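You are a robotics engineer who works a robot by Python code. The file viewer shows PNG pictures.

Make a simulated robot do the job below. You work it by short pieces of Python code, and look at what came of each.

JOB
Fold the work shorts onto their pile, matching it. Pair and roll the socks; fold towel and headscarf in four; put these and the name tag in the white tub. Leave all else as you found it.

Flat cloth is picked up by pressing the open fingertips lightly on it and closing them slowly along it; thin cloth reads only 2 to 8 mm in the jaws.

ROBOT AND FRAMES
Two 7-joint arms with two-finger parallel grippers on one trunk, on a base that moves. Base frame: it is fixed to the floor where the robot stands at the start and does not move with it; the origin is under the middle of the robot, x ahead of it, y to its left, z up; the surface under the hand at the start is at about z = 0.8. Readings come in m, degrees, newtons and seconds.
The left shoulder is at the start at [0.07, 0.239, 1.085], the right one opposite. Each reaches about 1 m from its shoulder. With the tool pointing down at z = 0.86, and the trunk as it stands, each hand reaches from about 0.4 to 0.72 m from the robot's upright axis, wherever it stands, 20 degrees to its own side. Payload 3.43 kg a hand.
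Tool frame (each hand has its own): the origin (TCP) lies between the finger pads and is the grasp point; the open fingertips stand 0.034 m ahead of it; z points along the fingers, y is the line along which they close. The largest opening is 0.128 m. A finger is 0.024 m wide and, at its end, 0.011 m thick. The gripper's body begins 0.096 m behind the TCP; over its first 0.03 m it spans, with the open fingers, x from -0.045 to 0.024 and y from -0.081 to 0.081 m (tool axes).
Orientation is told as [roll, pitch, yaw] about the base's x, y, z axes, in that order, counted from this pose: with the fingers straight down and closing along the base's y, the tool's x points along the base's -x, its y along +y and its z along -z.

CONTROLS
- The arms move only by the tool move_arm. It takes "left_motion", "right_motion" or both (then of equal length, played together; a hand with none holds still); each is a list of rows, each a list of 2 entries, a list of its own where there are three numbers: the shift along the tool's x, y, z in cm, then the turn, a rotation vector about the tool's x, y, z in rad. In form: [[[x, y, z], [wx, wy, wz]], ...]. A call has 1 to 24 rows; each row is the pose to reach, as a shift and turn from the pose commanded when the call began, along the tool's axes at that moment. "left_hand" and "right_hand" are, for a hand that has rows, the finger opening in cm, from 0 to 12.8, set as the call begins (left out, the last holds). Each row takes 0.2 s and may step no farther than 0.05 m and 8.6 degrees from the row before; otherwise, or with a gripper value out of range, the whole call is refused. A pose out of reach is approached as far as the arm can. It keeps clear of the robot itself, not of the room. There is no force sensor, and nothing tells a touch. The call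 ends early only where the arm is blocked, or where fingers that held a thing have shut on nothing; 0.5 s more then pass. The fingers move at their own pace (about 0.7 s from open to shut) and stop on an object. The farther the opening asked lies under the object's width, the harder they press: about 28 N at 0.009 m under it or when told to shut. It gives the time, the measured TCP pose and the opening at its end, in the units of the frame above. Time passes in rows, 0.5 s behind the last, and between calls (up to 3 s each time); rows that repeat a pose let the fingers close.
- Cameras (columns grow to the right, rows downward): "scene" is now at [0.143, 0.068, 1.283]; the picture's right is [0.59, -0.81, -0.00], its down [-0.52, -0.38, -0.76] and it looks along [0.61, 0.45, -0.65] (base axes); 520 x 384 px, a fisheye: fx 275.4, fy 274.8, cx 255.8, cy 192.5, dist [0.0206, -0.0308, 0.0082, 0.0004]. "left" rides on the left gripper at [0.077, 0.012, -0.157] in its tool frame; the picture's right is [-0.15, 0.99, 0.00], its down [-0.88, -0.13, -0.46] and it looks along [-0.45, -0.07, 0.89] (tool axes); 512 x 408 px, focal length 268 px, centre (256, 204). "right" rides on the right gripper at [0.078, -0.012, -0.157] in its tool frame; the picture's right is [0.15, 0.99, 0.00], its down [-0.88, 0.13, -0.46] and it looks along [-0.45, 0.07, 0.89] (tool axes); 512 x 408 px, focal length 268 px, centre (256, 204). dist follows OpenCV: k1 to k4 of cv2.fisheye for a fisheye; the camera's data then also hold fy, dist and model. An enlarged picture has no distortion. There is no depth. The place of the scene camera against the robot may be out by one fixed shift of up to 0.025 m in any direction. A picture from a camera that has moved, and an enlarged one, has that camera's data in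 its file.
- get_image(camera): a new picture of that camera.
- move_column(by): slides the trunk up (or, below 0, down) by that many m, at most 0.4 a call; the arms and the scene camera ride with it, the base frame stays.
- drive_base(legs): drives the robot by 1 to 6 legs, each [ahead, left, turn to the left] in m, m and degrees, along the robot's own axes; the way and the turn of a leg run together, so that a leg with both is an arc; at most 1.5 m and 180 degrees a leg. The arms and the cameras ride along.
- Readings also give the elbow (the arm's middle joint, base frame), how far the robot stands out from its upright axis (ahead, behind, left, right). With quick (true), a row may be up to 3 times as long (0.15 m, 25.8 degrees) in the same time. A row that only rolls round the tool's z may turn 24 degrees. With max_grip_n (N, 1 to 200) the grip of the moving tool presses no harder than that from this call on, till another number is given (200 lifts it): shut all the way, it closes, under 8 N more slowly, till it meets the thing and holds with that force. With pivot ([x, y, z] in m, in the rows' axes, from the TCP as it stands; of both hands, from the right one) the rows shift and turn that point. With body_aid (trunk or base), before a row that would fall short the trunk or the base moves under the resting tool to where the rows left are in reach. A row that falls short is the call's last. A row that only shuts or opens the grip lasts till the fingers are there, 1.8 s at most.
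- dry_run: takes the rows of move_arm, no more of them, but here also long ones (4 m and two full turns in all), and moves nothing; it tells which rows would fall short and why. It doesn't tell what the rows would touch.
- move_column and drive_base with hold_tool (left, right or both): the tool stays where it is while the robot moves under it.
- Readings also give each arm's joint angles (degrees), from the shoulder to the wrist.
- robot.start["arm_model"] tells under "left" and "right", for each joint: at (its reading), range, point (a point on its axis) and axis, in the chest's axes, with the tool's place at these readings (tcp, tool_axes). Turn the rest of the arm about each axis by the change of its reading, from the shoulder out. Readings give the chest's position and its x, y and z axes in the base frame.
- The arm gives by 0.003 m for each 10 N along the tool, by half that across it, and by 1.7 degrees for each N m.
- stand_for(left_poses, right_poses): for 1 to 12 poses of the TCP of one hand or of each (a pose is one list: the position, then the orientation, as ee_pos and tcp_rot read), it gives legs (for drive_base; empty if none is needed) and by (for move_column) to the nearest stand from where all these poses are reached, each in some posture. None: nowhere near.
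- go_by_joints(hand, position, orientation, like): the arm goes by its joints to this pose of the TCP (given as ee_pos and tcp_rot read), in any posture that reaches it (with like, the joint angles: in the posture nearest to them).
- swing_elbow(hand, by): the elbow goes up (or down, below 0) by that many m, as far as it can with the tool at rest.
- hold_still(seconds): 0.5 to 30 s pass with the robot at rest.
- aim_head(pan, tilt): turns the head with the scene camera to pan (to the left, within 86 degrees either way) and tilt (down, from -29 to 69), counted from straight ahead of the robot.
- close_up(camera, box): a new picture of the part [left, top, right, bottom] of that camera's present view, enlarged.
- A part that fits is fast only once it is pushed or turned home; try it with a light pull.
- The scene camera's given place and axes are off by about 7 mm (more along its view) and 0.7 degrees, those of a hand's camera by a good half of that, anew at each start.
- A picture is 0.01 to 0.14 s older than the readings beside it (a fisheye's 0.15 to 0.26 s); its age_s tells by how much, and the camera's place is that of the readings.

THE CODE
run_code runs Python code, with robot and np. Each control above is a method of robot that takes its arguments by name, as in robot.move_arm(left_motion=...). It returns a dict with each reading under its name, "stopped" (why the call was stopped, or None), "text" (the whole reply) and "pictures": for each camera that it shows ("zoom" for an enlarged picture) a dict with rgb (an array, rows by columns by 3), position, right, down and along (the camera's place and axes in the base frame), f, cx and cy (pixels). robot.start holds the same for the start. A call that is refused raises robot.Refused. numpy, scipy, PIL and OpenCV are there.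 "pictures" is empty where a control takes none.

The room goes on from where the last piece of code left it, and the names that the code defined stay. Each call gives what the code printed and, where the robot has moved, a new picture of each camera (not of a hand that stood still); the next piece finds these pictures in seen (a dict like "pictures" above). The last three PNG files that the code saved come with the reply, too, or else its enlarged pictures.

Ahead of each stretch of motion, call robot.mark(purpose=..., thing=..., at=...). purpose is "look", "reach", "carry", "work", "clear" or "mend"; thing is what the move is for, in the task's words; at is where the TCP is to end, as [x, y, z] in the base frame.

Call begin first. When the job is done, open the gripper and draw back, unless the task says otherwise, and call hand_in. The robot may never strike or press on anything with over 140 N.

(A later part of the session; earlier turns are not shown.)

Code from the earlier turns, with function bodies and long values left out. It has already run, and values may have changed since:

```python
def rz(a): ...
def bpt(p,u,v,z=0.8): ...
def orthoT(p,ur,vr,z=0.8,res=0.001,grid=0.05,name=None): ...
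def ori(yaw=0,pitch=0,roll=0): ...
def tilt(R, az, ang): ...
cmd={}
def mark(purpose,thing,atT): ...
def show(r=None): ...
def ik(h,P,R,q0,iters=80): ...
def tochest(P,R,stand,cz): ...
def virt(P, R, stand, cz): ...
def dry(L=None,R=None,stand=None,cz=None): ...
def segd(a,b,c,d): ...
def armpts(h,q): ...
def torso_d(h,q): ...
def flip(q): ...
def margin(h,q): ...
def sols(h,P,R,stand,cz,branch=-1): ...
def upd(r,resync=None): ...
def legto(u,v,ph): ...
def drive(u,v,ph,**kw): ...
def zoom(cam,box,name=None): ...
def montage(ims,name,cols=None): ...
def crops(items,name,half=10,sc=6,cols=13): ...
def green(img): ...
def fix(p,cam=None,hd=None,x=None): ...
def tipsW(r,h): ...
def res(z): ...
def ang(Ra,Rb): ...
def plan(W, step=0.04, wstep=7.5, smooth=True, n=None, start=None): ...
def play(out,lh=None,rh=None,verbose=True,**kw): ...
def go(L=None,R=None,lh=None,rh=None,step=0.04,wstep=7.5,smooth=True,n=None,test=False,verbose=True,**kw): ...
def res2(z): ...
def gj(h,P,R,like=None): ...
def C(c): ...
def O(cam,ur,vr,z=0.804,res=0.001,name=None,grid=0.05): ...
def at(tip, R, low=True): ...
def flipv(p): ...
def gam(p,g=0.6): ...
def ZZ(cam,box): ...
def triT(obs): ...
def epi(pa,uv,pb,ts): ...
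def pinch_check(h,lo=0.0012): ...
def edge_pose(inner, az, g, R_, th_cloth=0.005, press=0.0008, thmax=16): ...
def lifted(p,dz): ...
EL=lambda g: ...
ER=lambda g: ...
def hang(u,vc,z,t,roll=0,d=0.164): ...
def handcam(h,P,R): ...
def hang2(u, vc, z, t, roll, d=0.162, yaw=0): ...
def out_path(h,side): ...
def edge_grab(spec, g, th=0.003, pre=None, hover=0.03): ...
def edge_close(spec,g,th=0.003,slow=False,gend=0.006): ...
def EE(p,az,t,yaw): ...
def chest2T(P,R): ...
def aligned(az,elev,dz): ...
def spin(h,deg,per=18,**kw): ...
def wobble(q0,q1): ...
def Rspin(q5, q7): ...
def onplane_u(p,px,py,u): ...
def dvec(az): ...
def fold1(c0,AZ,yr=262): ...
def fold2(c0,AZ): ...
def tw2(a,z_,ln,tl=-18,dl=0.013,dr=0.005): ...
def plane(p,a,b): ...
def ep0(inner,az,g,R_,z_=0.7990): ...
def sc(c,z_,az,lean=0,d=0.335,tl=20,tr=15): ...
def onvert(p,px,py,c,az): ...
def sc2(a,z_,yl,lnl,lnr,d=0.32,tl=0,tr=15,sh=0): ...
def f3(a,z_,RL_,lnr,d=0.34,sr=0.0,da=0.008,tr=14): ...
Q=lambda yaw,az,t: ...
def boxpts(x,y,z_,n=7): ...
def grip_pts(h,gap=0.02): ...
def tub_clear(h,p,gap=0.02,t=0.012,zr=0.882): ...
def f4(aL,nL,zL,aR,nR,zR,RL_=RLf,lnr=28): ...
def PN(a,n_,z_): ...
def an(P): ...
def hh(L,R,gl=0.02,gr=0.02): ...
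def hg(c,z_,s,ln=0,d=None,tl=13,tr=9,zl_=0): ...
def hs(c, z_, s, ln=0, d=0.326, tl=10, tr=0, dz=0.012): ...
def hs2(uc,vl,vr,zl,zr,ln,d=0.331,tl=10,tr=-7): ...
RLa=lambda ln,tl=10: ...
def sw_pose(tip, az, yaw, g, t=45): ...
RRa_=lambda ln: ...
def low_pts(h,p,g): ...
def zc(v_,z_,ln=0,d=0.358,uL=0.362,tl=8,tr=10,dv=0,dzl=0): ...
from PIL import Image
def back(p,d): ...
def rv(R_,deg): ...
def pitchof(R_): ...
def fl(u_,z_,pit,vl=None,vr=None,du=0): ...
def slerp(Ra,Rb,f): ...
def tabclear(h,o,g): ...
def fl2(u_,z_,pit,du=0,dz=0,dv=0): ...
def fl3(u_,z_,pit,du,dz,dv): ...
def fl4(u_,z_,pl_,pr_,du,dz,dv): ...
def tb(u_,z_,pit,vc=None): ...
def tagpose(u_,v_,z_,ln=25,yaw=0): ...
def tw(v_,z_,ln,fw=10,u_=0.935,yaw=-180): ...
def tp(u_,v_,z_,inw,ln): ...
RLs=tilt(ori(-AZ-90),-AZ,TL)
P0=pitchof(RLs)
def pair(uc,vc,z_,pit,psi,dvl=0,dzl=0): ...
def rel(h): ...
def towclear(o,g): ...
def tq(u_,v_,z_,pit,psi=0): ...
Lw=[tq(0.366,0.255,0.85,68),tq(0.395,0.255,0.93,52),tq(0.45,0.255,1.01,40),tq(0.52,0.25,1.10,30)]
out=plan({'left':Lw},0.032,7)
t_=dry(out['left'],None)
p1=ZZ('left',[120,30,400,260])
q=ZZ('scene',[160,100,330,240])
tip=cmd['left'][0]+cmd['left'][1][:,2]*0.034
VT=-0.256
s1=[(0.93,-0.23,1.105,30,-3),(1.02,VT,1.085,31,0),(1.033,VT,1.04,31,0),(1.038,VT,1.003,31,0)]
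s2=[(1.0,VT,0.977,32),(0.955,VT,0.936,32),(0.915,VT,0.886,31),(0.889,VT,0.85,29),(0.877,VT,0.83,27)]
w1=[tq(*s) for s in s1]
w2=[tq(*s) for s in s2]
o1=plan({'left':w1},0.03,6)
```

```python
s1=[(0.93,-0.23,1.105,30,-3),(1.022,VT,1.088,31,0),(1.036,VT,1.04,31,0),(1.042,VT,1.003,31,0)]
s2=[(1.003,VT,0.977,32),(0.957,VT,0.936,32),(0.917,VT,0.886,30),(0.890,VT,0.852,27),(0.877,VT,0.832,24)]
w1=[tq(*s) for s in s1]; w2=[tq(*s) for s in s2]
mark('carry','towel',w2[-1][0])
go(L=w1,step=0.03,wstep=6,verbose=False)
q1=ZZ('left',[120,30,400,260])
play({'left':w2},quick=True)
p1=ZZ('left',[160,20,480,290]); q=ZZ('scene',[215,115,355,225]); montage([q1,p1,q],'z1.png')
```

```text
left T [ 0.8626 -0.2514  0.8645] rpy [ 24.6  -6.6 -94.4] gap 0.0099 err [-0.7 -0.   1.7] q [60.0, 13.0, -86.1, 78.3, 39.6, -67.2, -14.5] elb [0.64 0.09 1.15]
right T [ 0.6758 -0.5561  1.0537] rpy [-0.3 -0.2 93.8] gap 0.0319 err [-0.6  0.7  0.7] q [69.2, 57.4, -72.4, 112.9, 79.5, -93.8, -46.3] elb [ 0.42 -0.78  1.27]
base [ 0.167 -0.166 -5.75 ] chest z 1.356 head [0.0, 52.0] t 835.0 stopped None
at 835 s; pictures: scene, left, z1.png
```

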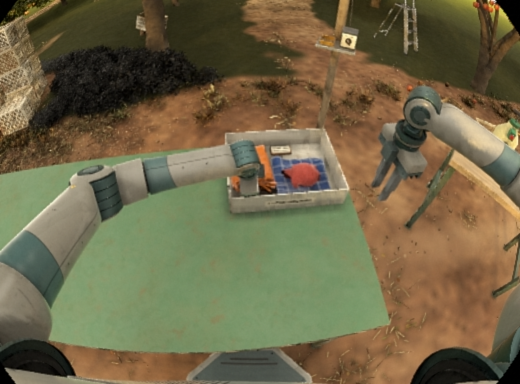

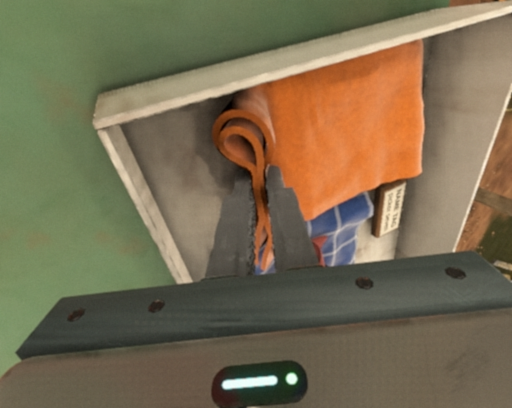

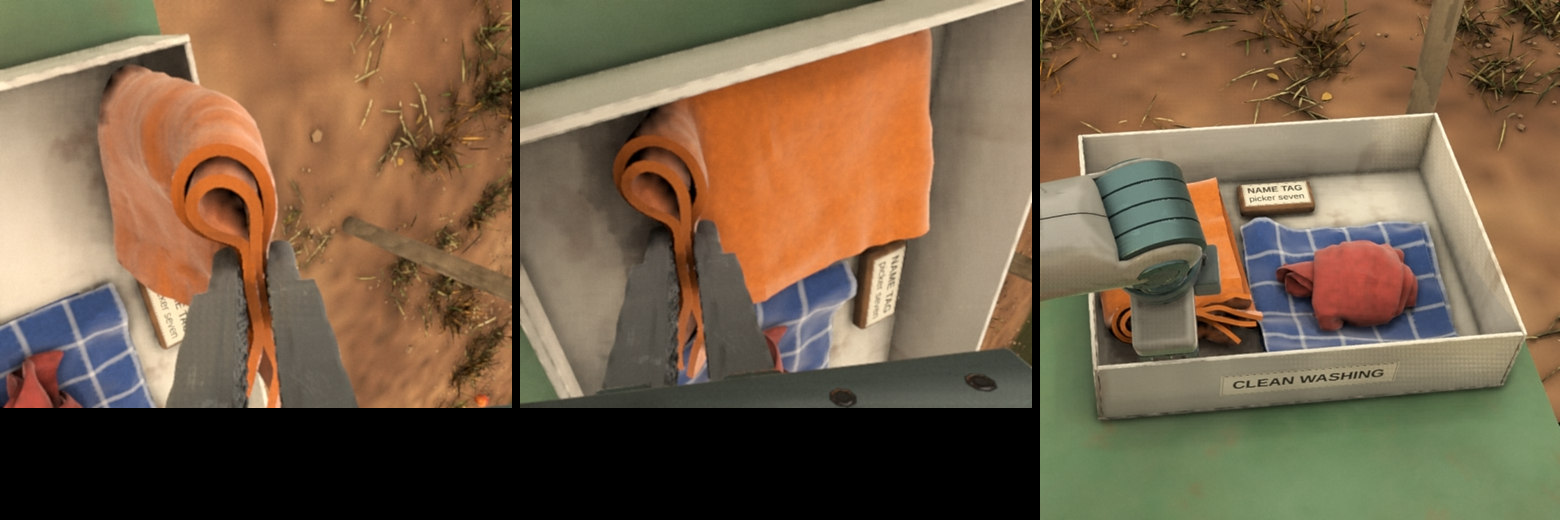

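```python
p=cmd['left']; yv=p[1][:,1]*np.sign(p[1][2,1])
a1=(p[0]+yv*0.011+[0,0,0.002],p[1]); a2=tq(0.868,VT,0.868,18); a3=tq(0.85,VT+0.005,0.92,14); a4=tq(0.78,-0.19,0.97,12)
out=plan({'left':[a1+(0.004,),a2+(0.013,),a3+(0.025,),a4]},0.035,7)
print([tub_clear('left',w,0.05,0.004) for w in out['left']])
mark('clear','towel',a4[0]); play(out,lh=5)
p1=ZZ('left',[160,20,480,290]); q=ZZ('scene',[215,115,355,225]); montage([p1,q],'z1.png')
```

```text
[0.008, 0.011, 0.014, 0.018, 0.014, 0.012, 0.024, 0.033, 0.047, 0.067, 0.09]
left T [ 0.7723 -0.1854  1.0045] rpy [ 12.5  -7.4 -92.9] gap 0.05 err [-0.7 -0.1  1.6] q [67.7, 25.5, -79.1, 105.9, 59.5, -86.8, -9.1] elb [0.65 0.18 1.21]
right T [ 0.6764 -0.5567  1.0532] rpy [-0.2 -0.2 93.8] gap 0.0319 err [0.  0.  0.2] q [69.2, 57.4, -72.4, 112.8, 79.5, -93.7, -46.4] elb [ 0.42 -0.78  1.27]
base [ 0.167 -0.166 -5.75 ] chest z 1.3558 head [0.0, 52.0] t 838.0 stopped None
at 838 s; pictures: scene, left, z1.png
```

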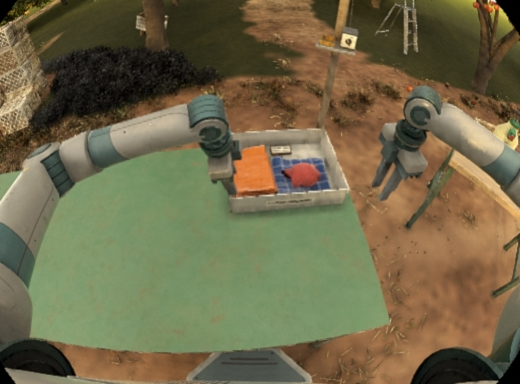

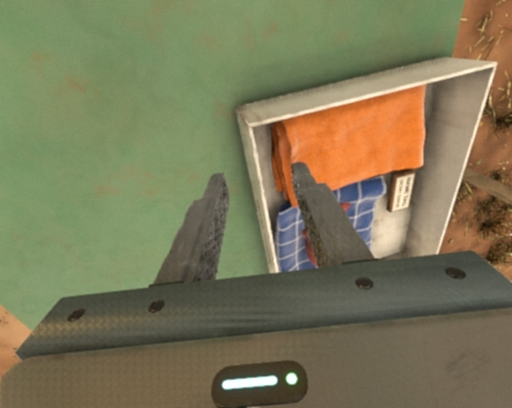

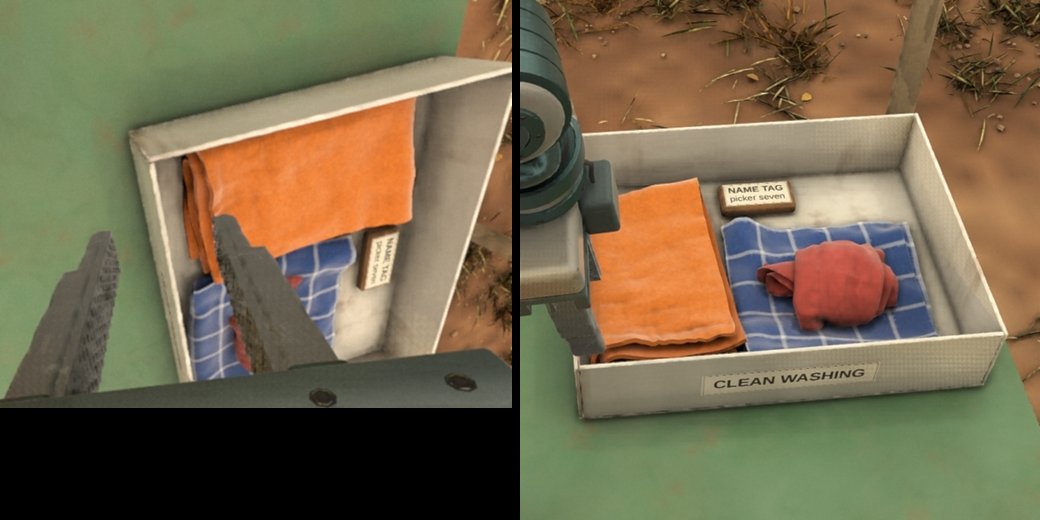

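```python
Lw=[at((0.62,0.02,1.03),tilt(ori(-75),0,5))]; Rw=[at((0.58,-0.55,1.04),ori(80))]
out=plan({'left':Lw,'right':Rw},0.04,7); t_=dry(out['left'],out['right']); print(t_[:200])
mark('clear','towel',Lw[0][0]); play(out,lh=8,rh=8)
q=ZZ('scene',[218,118,355,220]); Image.fromarray(q['rgb']).resize((1100,1100)).save('z1.png')
a=orthoT(q,(0.76,1.12),(-0.58,-0.14),0.825,0.0005,grid=0.05); a.save('z2.png')
```

```text
every row is in reach
left T [0.6162 0.0212 1.0654] rpy [  5.   -1.5 -75.1] gap 0.0798 err [-0.9  1.2  1.5] q [67.0, 52.7, -73.2, 139.6, 74.2, -98.9, 14.1] elb [0.56 0.36 1.25]
right T [ 0.5791 -0.5487  1.0747] rpy [-0.1  0.1 80.4] gap 0.0798 err [-0.9  1.3  0.7] q [67.0, 66.0, -70.0, 130.4, 81.9, -95.0, -23.8] elb [ 0.36 -0.81  1.29]
base [ 0.167 -0.166 -5.75 ] chest z 1.3559 head [0.0, 52.0] t 840.6 stopped None
at 841 s; pictures: scene, right, left, z1.png, z2.png
```

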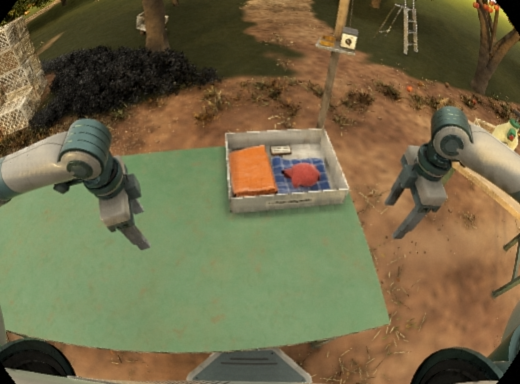

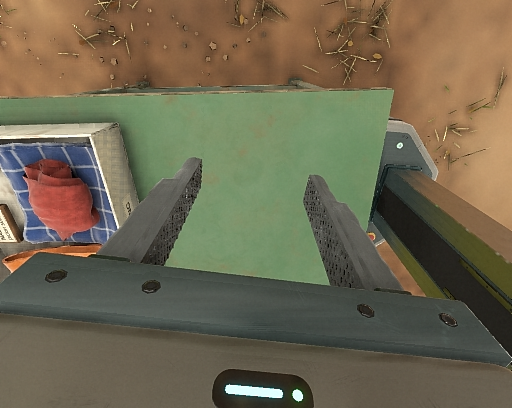

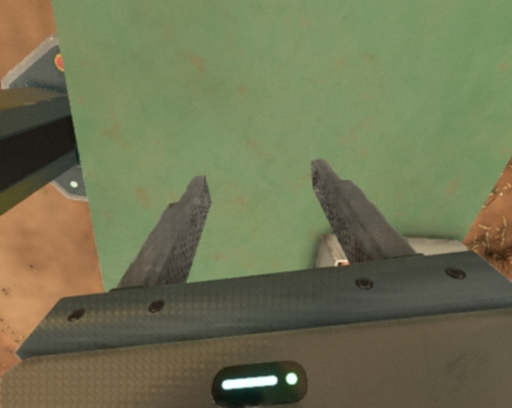

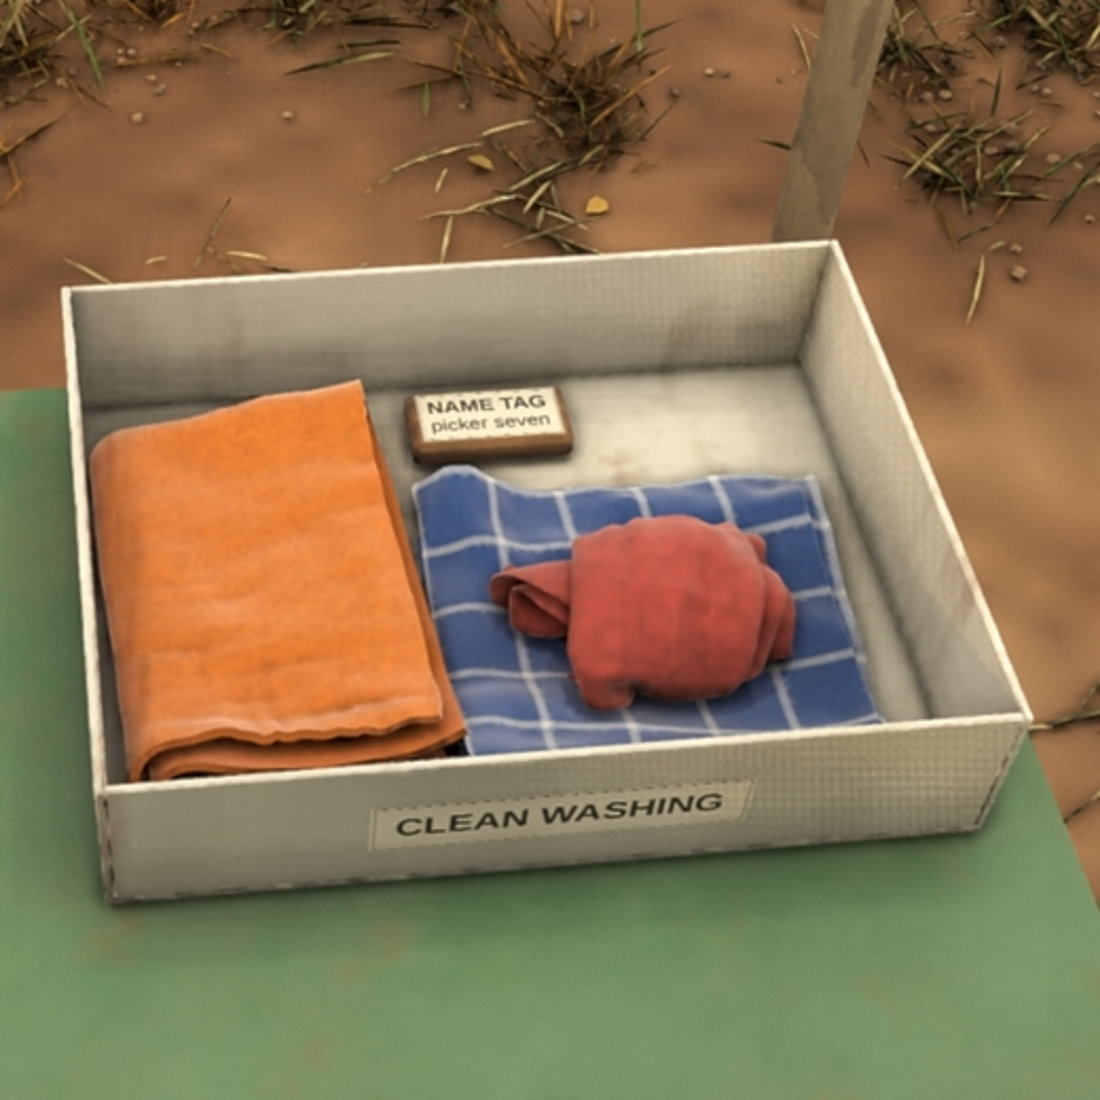

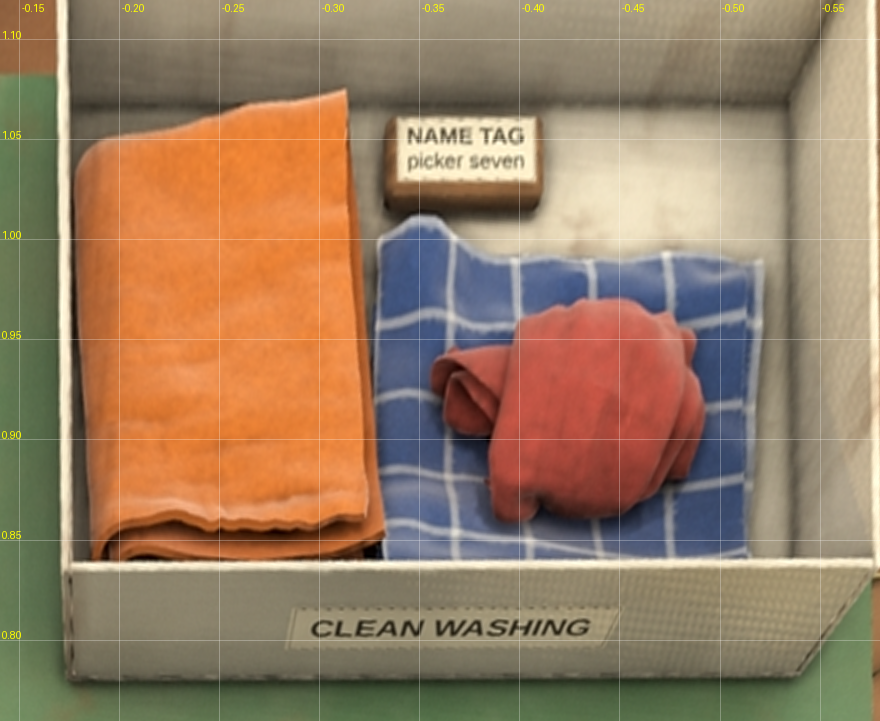

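```python
q1=ZZ('scene',[250,138,285,173]); q2=ZZ('right',[0,205,110,285]); q3=ZZ('scene',[255,168,290,203])
montage([q1,q2,q3],'z1.png')
print('tub',[bpt(q,x*520/1100,y*520/1100,0.88)[:2].round(3) for x,y in((103,788),(1032,716),(64,288),(836,241))])
```

```text
tub [array([ 0.798, -0.176]), array([ 0.798, -0.551]), array([ 1.091, -0.172]), array([ 1.092, -0.547])]
at 841 s; pictures: z1.png
```

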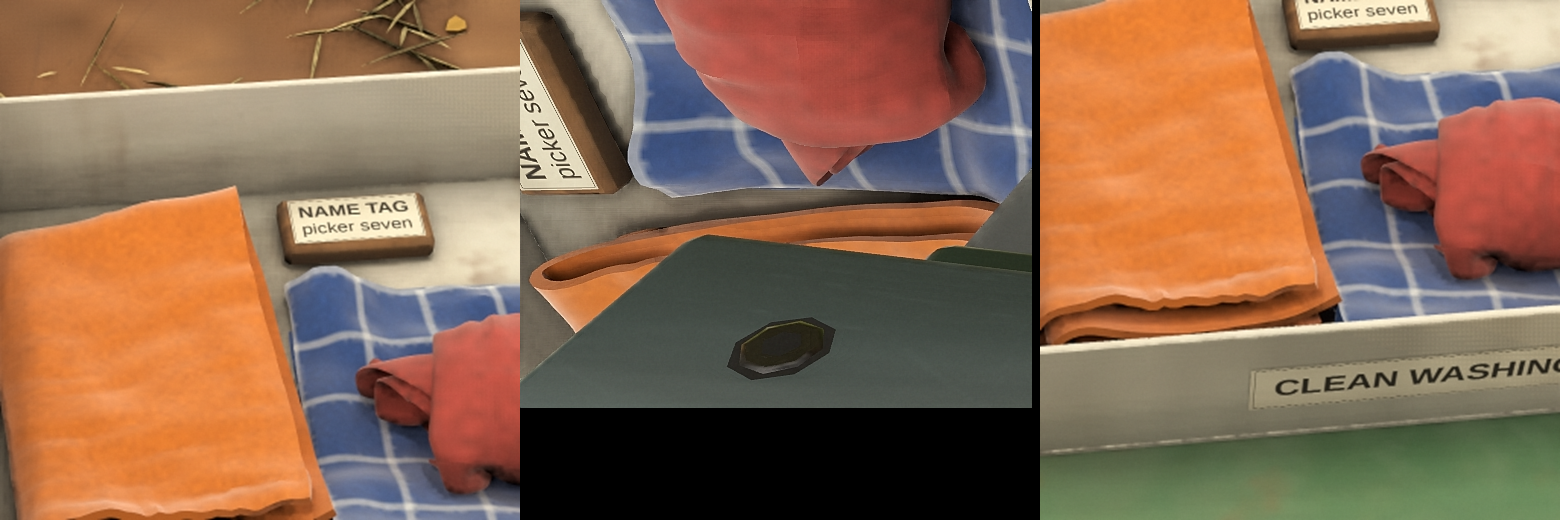

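```python
lk=at((0.93,-0.45,0.93),tilt(ori(68),68,44))
out=plan({'right':[at((0.78,-0.51,0.99),tilt(ori(74),60,22)),lk]},0.04,7); t_=dry(None,out['right']); print(t_[:200],min(tub_clear('right',p,0.08,0.004) for p in out['right']))
X=grip_pts('right',0.08)@lk[1].T+lk[0]; print(X[:,2].min().round(3))
if t_.startswith('every'):
    mark('look','towel',lk[0]); play(out)
    q2=ZZ('right',[100,70,420,260]); Image.fromarray(q2['rgb']).resize((1280,1020)).save('z1.png')
```

```text
every row is in reach 0.07
0.922
left T [0.6161 0.0215 1.0653] rpy [  4.9  -1.6 -75. ] gap 0.0798 err [-0.9  1.5  1.4] q [67.0, 52.8, -73.2, 139.9, 74.2, -99.0, 14.3] elb [0.56 0.36 1.25]
right T [ 0.922  -0.4708  0.9547] rpy [ -0.1 -43.8  68.1] gap 0.0798 err [0.9 1.1 0.2] q [58.0, 31.4, -56.1, 53.2, 99.9, -65.6, -69.8] elb [ 0.52 -0.65  1.17]
base [ 0.167 -0.166 -5.75 ] chest z 1.3561 head [0.0, 52.0] t 843.9 stopped None
at 844 s; pictures: scene, right, z1.png
```

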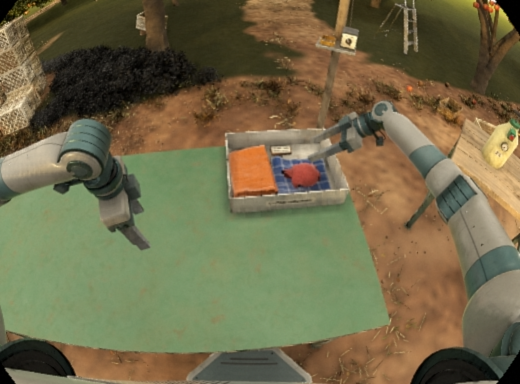

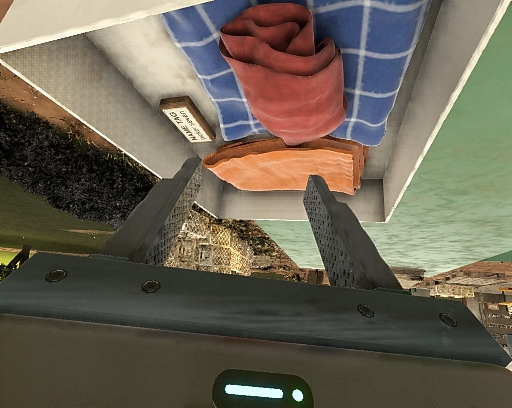

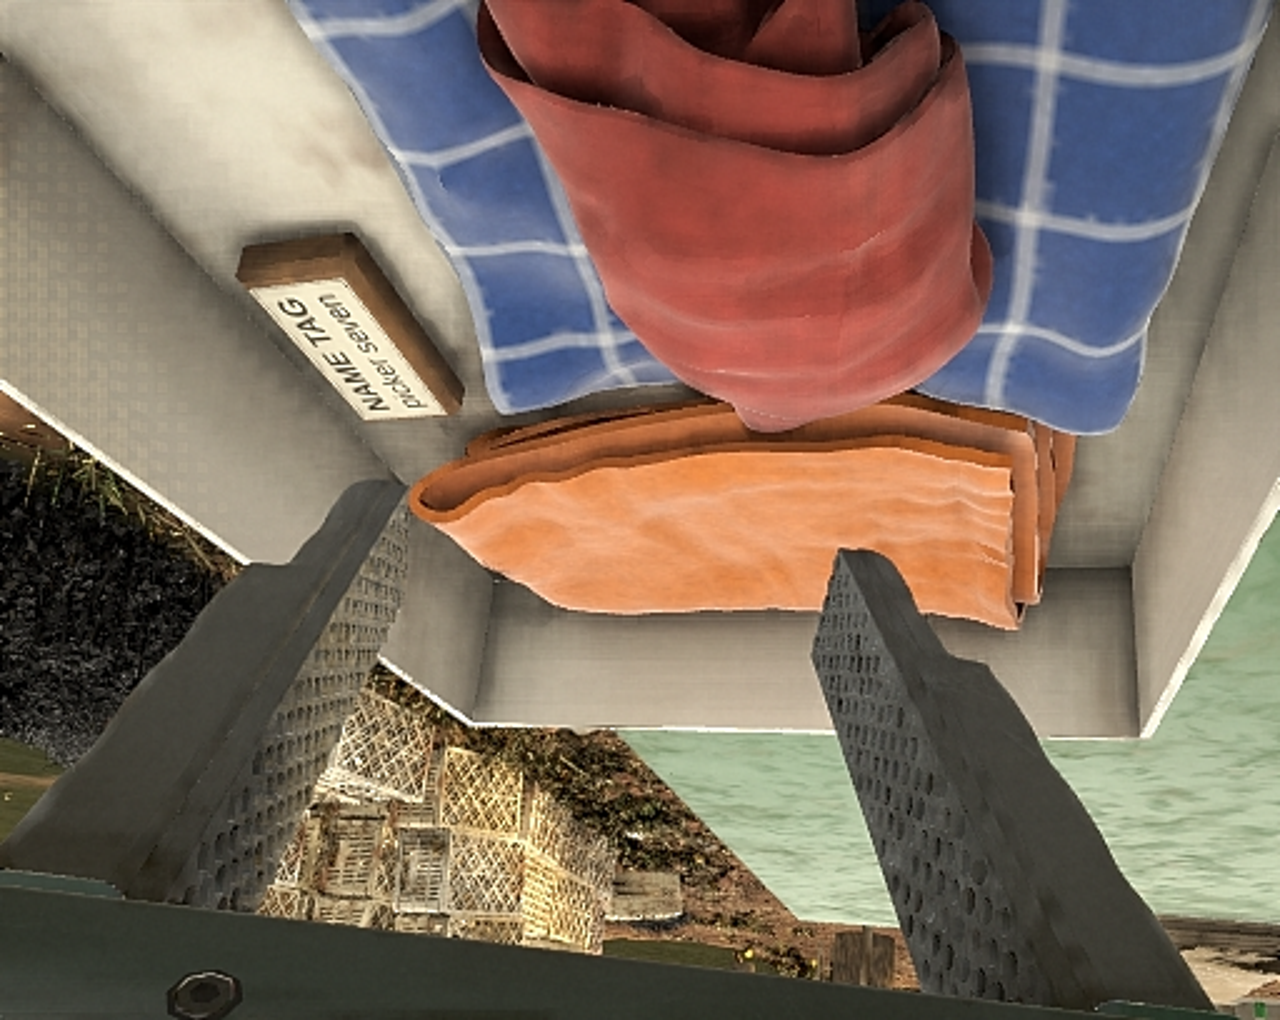

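```python
k=2.5
print('low far',bpt(q2,468/k,448/k,0.812).round(3),'top far',triT([(q2,411/k,500/k),(q1,235,187)]))
print('top near',triT([(q2,1010/k,462/k),(q3,275,287)]),'2nd near',triT([(q2,1033/k,436/k),(q3,300,300)]),'low near',bpt(q2,1075/k,432/k,0.808).round(3))
z=ZZ('right',[195,125,275,180]); z2=ZZ('right',[320,125,385,180]); montage([z,z2],'z1.png')
```

```text
low far [ 1.042 -0.311  0.812] top far (array([ 1.0627, -0.311 ,  0.8341]), 2.5)
top near (array([ 0.8526, -0.3202,  0.8352]), 0.9) 2nd near (array([ 0.8463, -0.331 ,  0.8328]), 0.2) low near [ 0.83  -0.291  0.808]
at 844 s; pictures: z1.png
```

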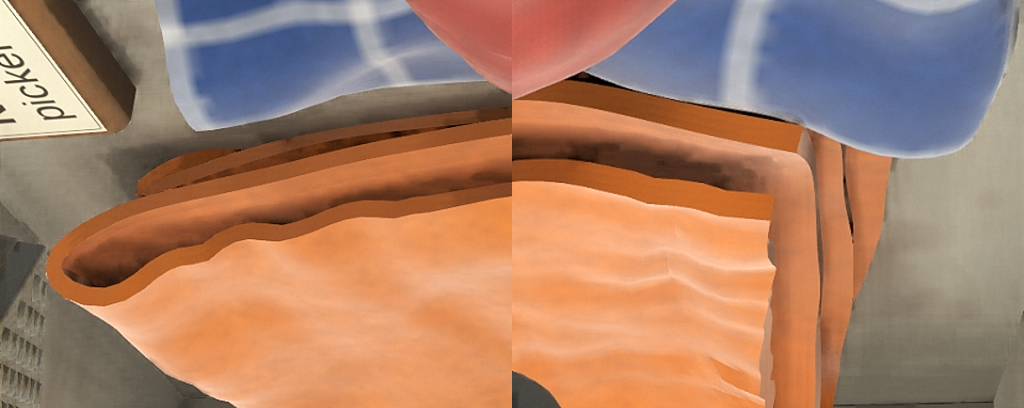

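```python
e=at((0.60,-0.55,1.04),ori(78))
mark('clear','towel',e[0]); go(R=[at((0.80,-0.50,0.99),tilt(ori(74),60,24)),e],step=0.04,wstep=7)
q=ZZ('scene',[218,118,355,220]); Image.fromarray(q['rgb']).resize((800,800)).save('z1.png')
```

```text
left T [0.6162 0.0211 1.0653] rpy [  5.   -1.5 -75.1] gap 0.0798 err [-0.8  1.1  1.4] q [67.0, 52.7, -73.2, 139.6, 74.2, -98.9, 14.0] elb [0.56 0.36 1.25]
right T [ 0.6011 -0.5498  1.0743] rpy [-0.2  0.2 77.8] gap 0.0798 err [1.1 0.2 0.3] q [68.0, 63.9, -70.5, 126.6, 81.7, -95.3, -23.0] elb [ 0.38 -0.8   1.29]
base [ 0.167 -0.166 -5.75 ] chest z 1.3563 head [0.0, 52.0] t 846.2 stopped None
at 846 s; pictures: scene, right, z1.png
```

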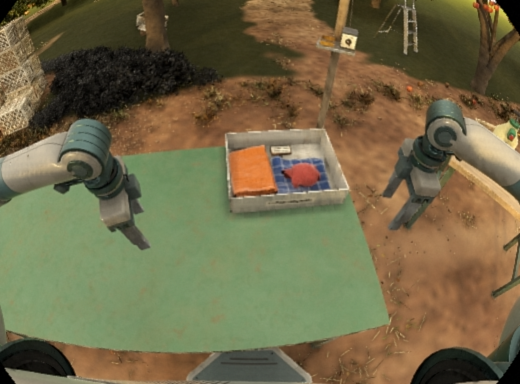

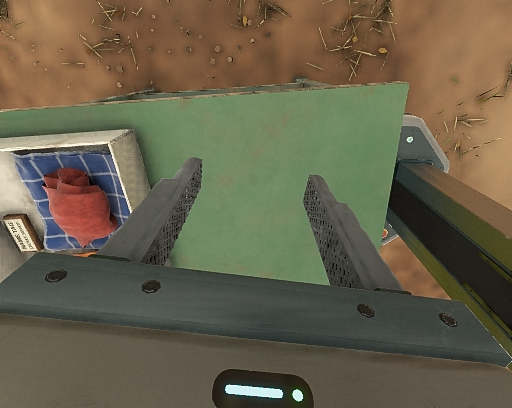

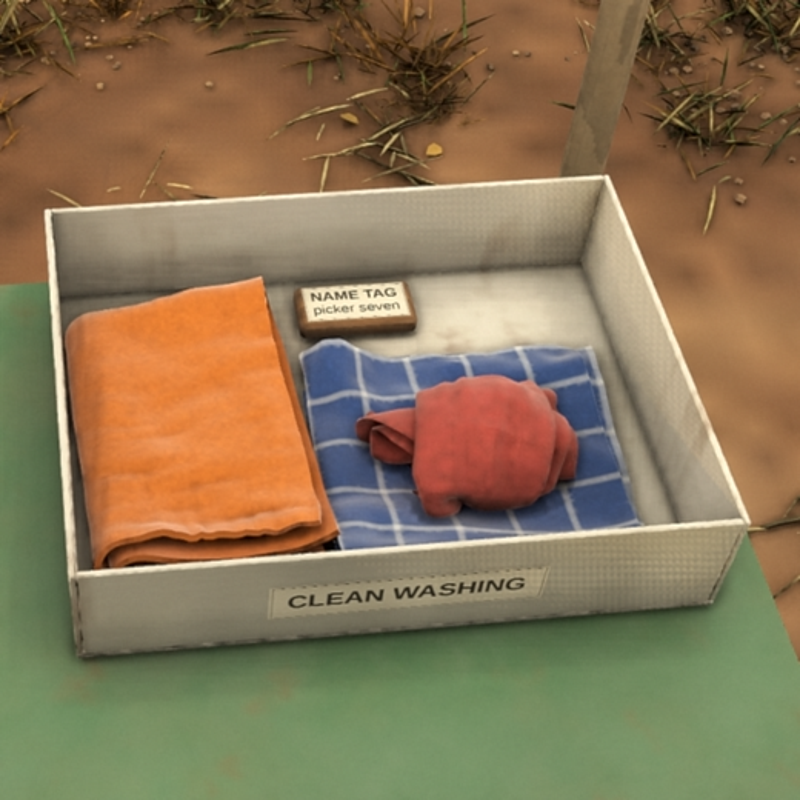

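Request:
hand_in()

```text
Handed in.
```

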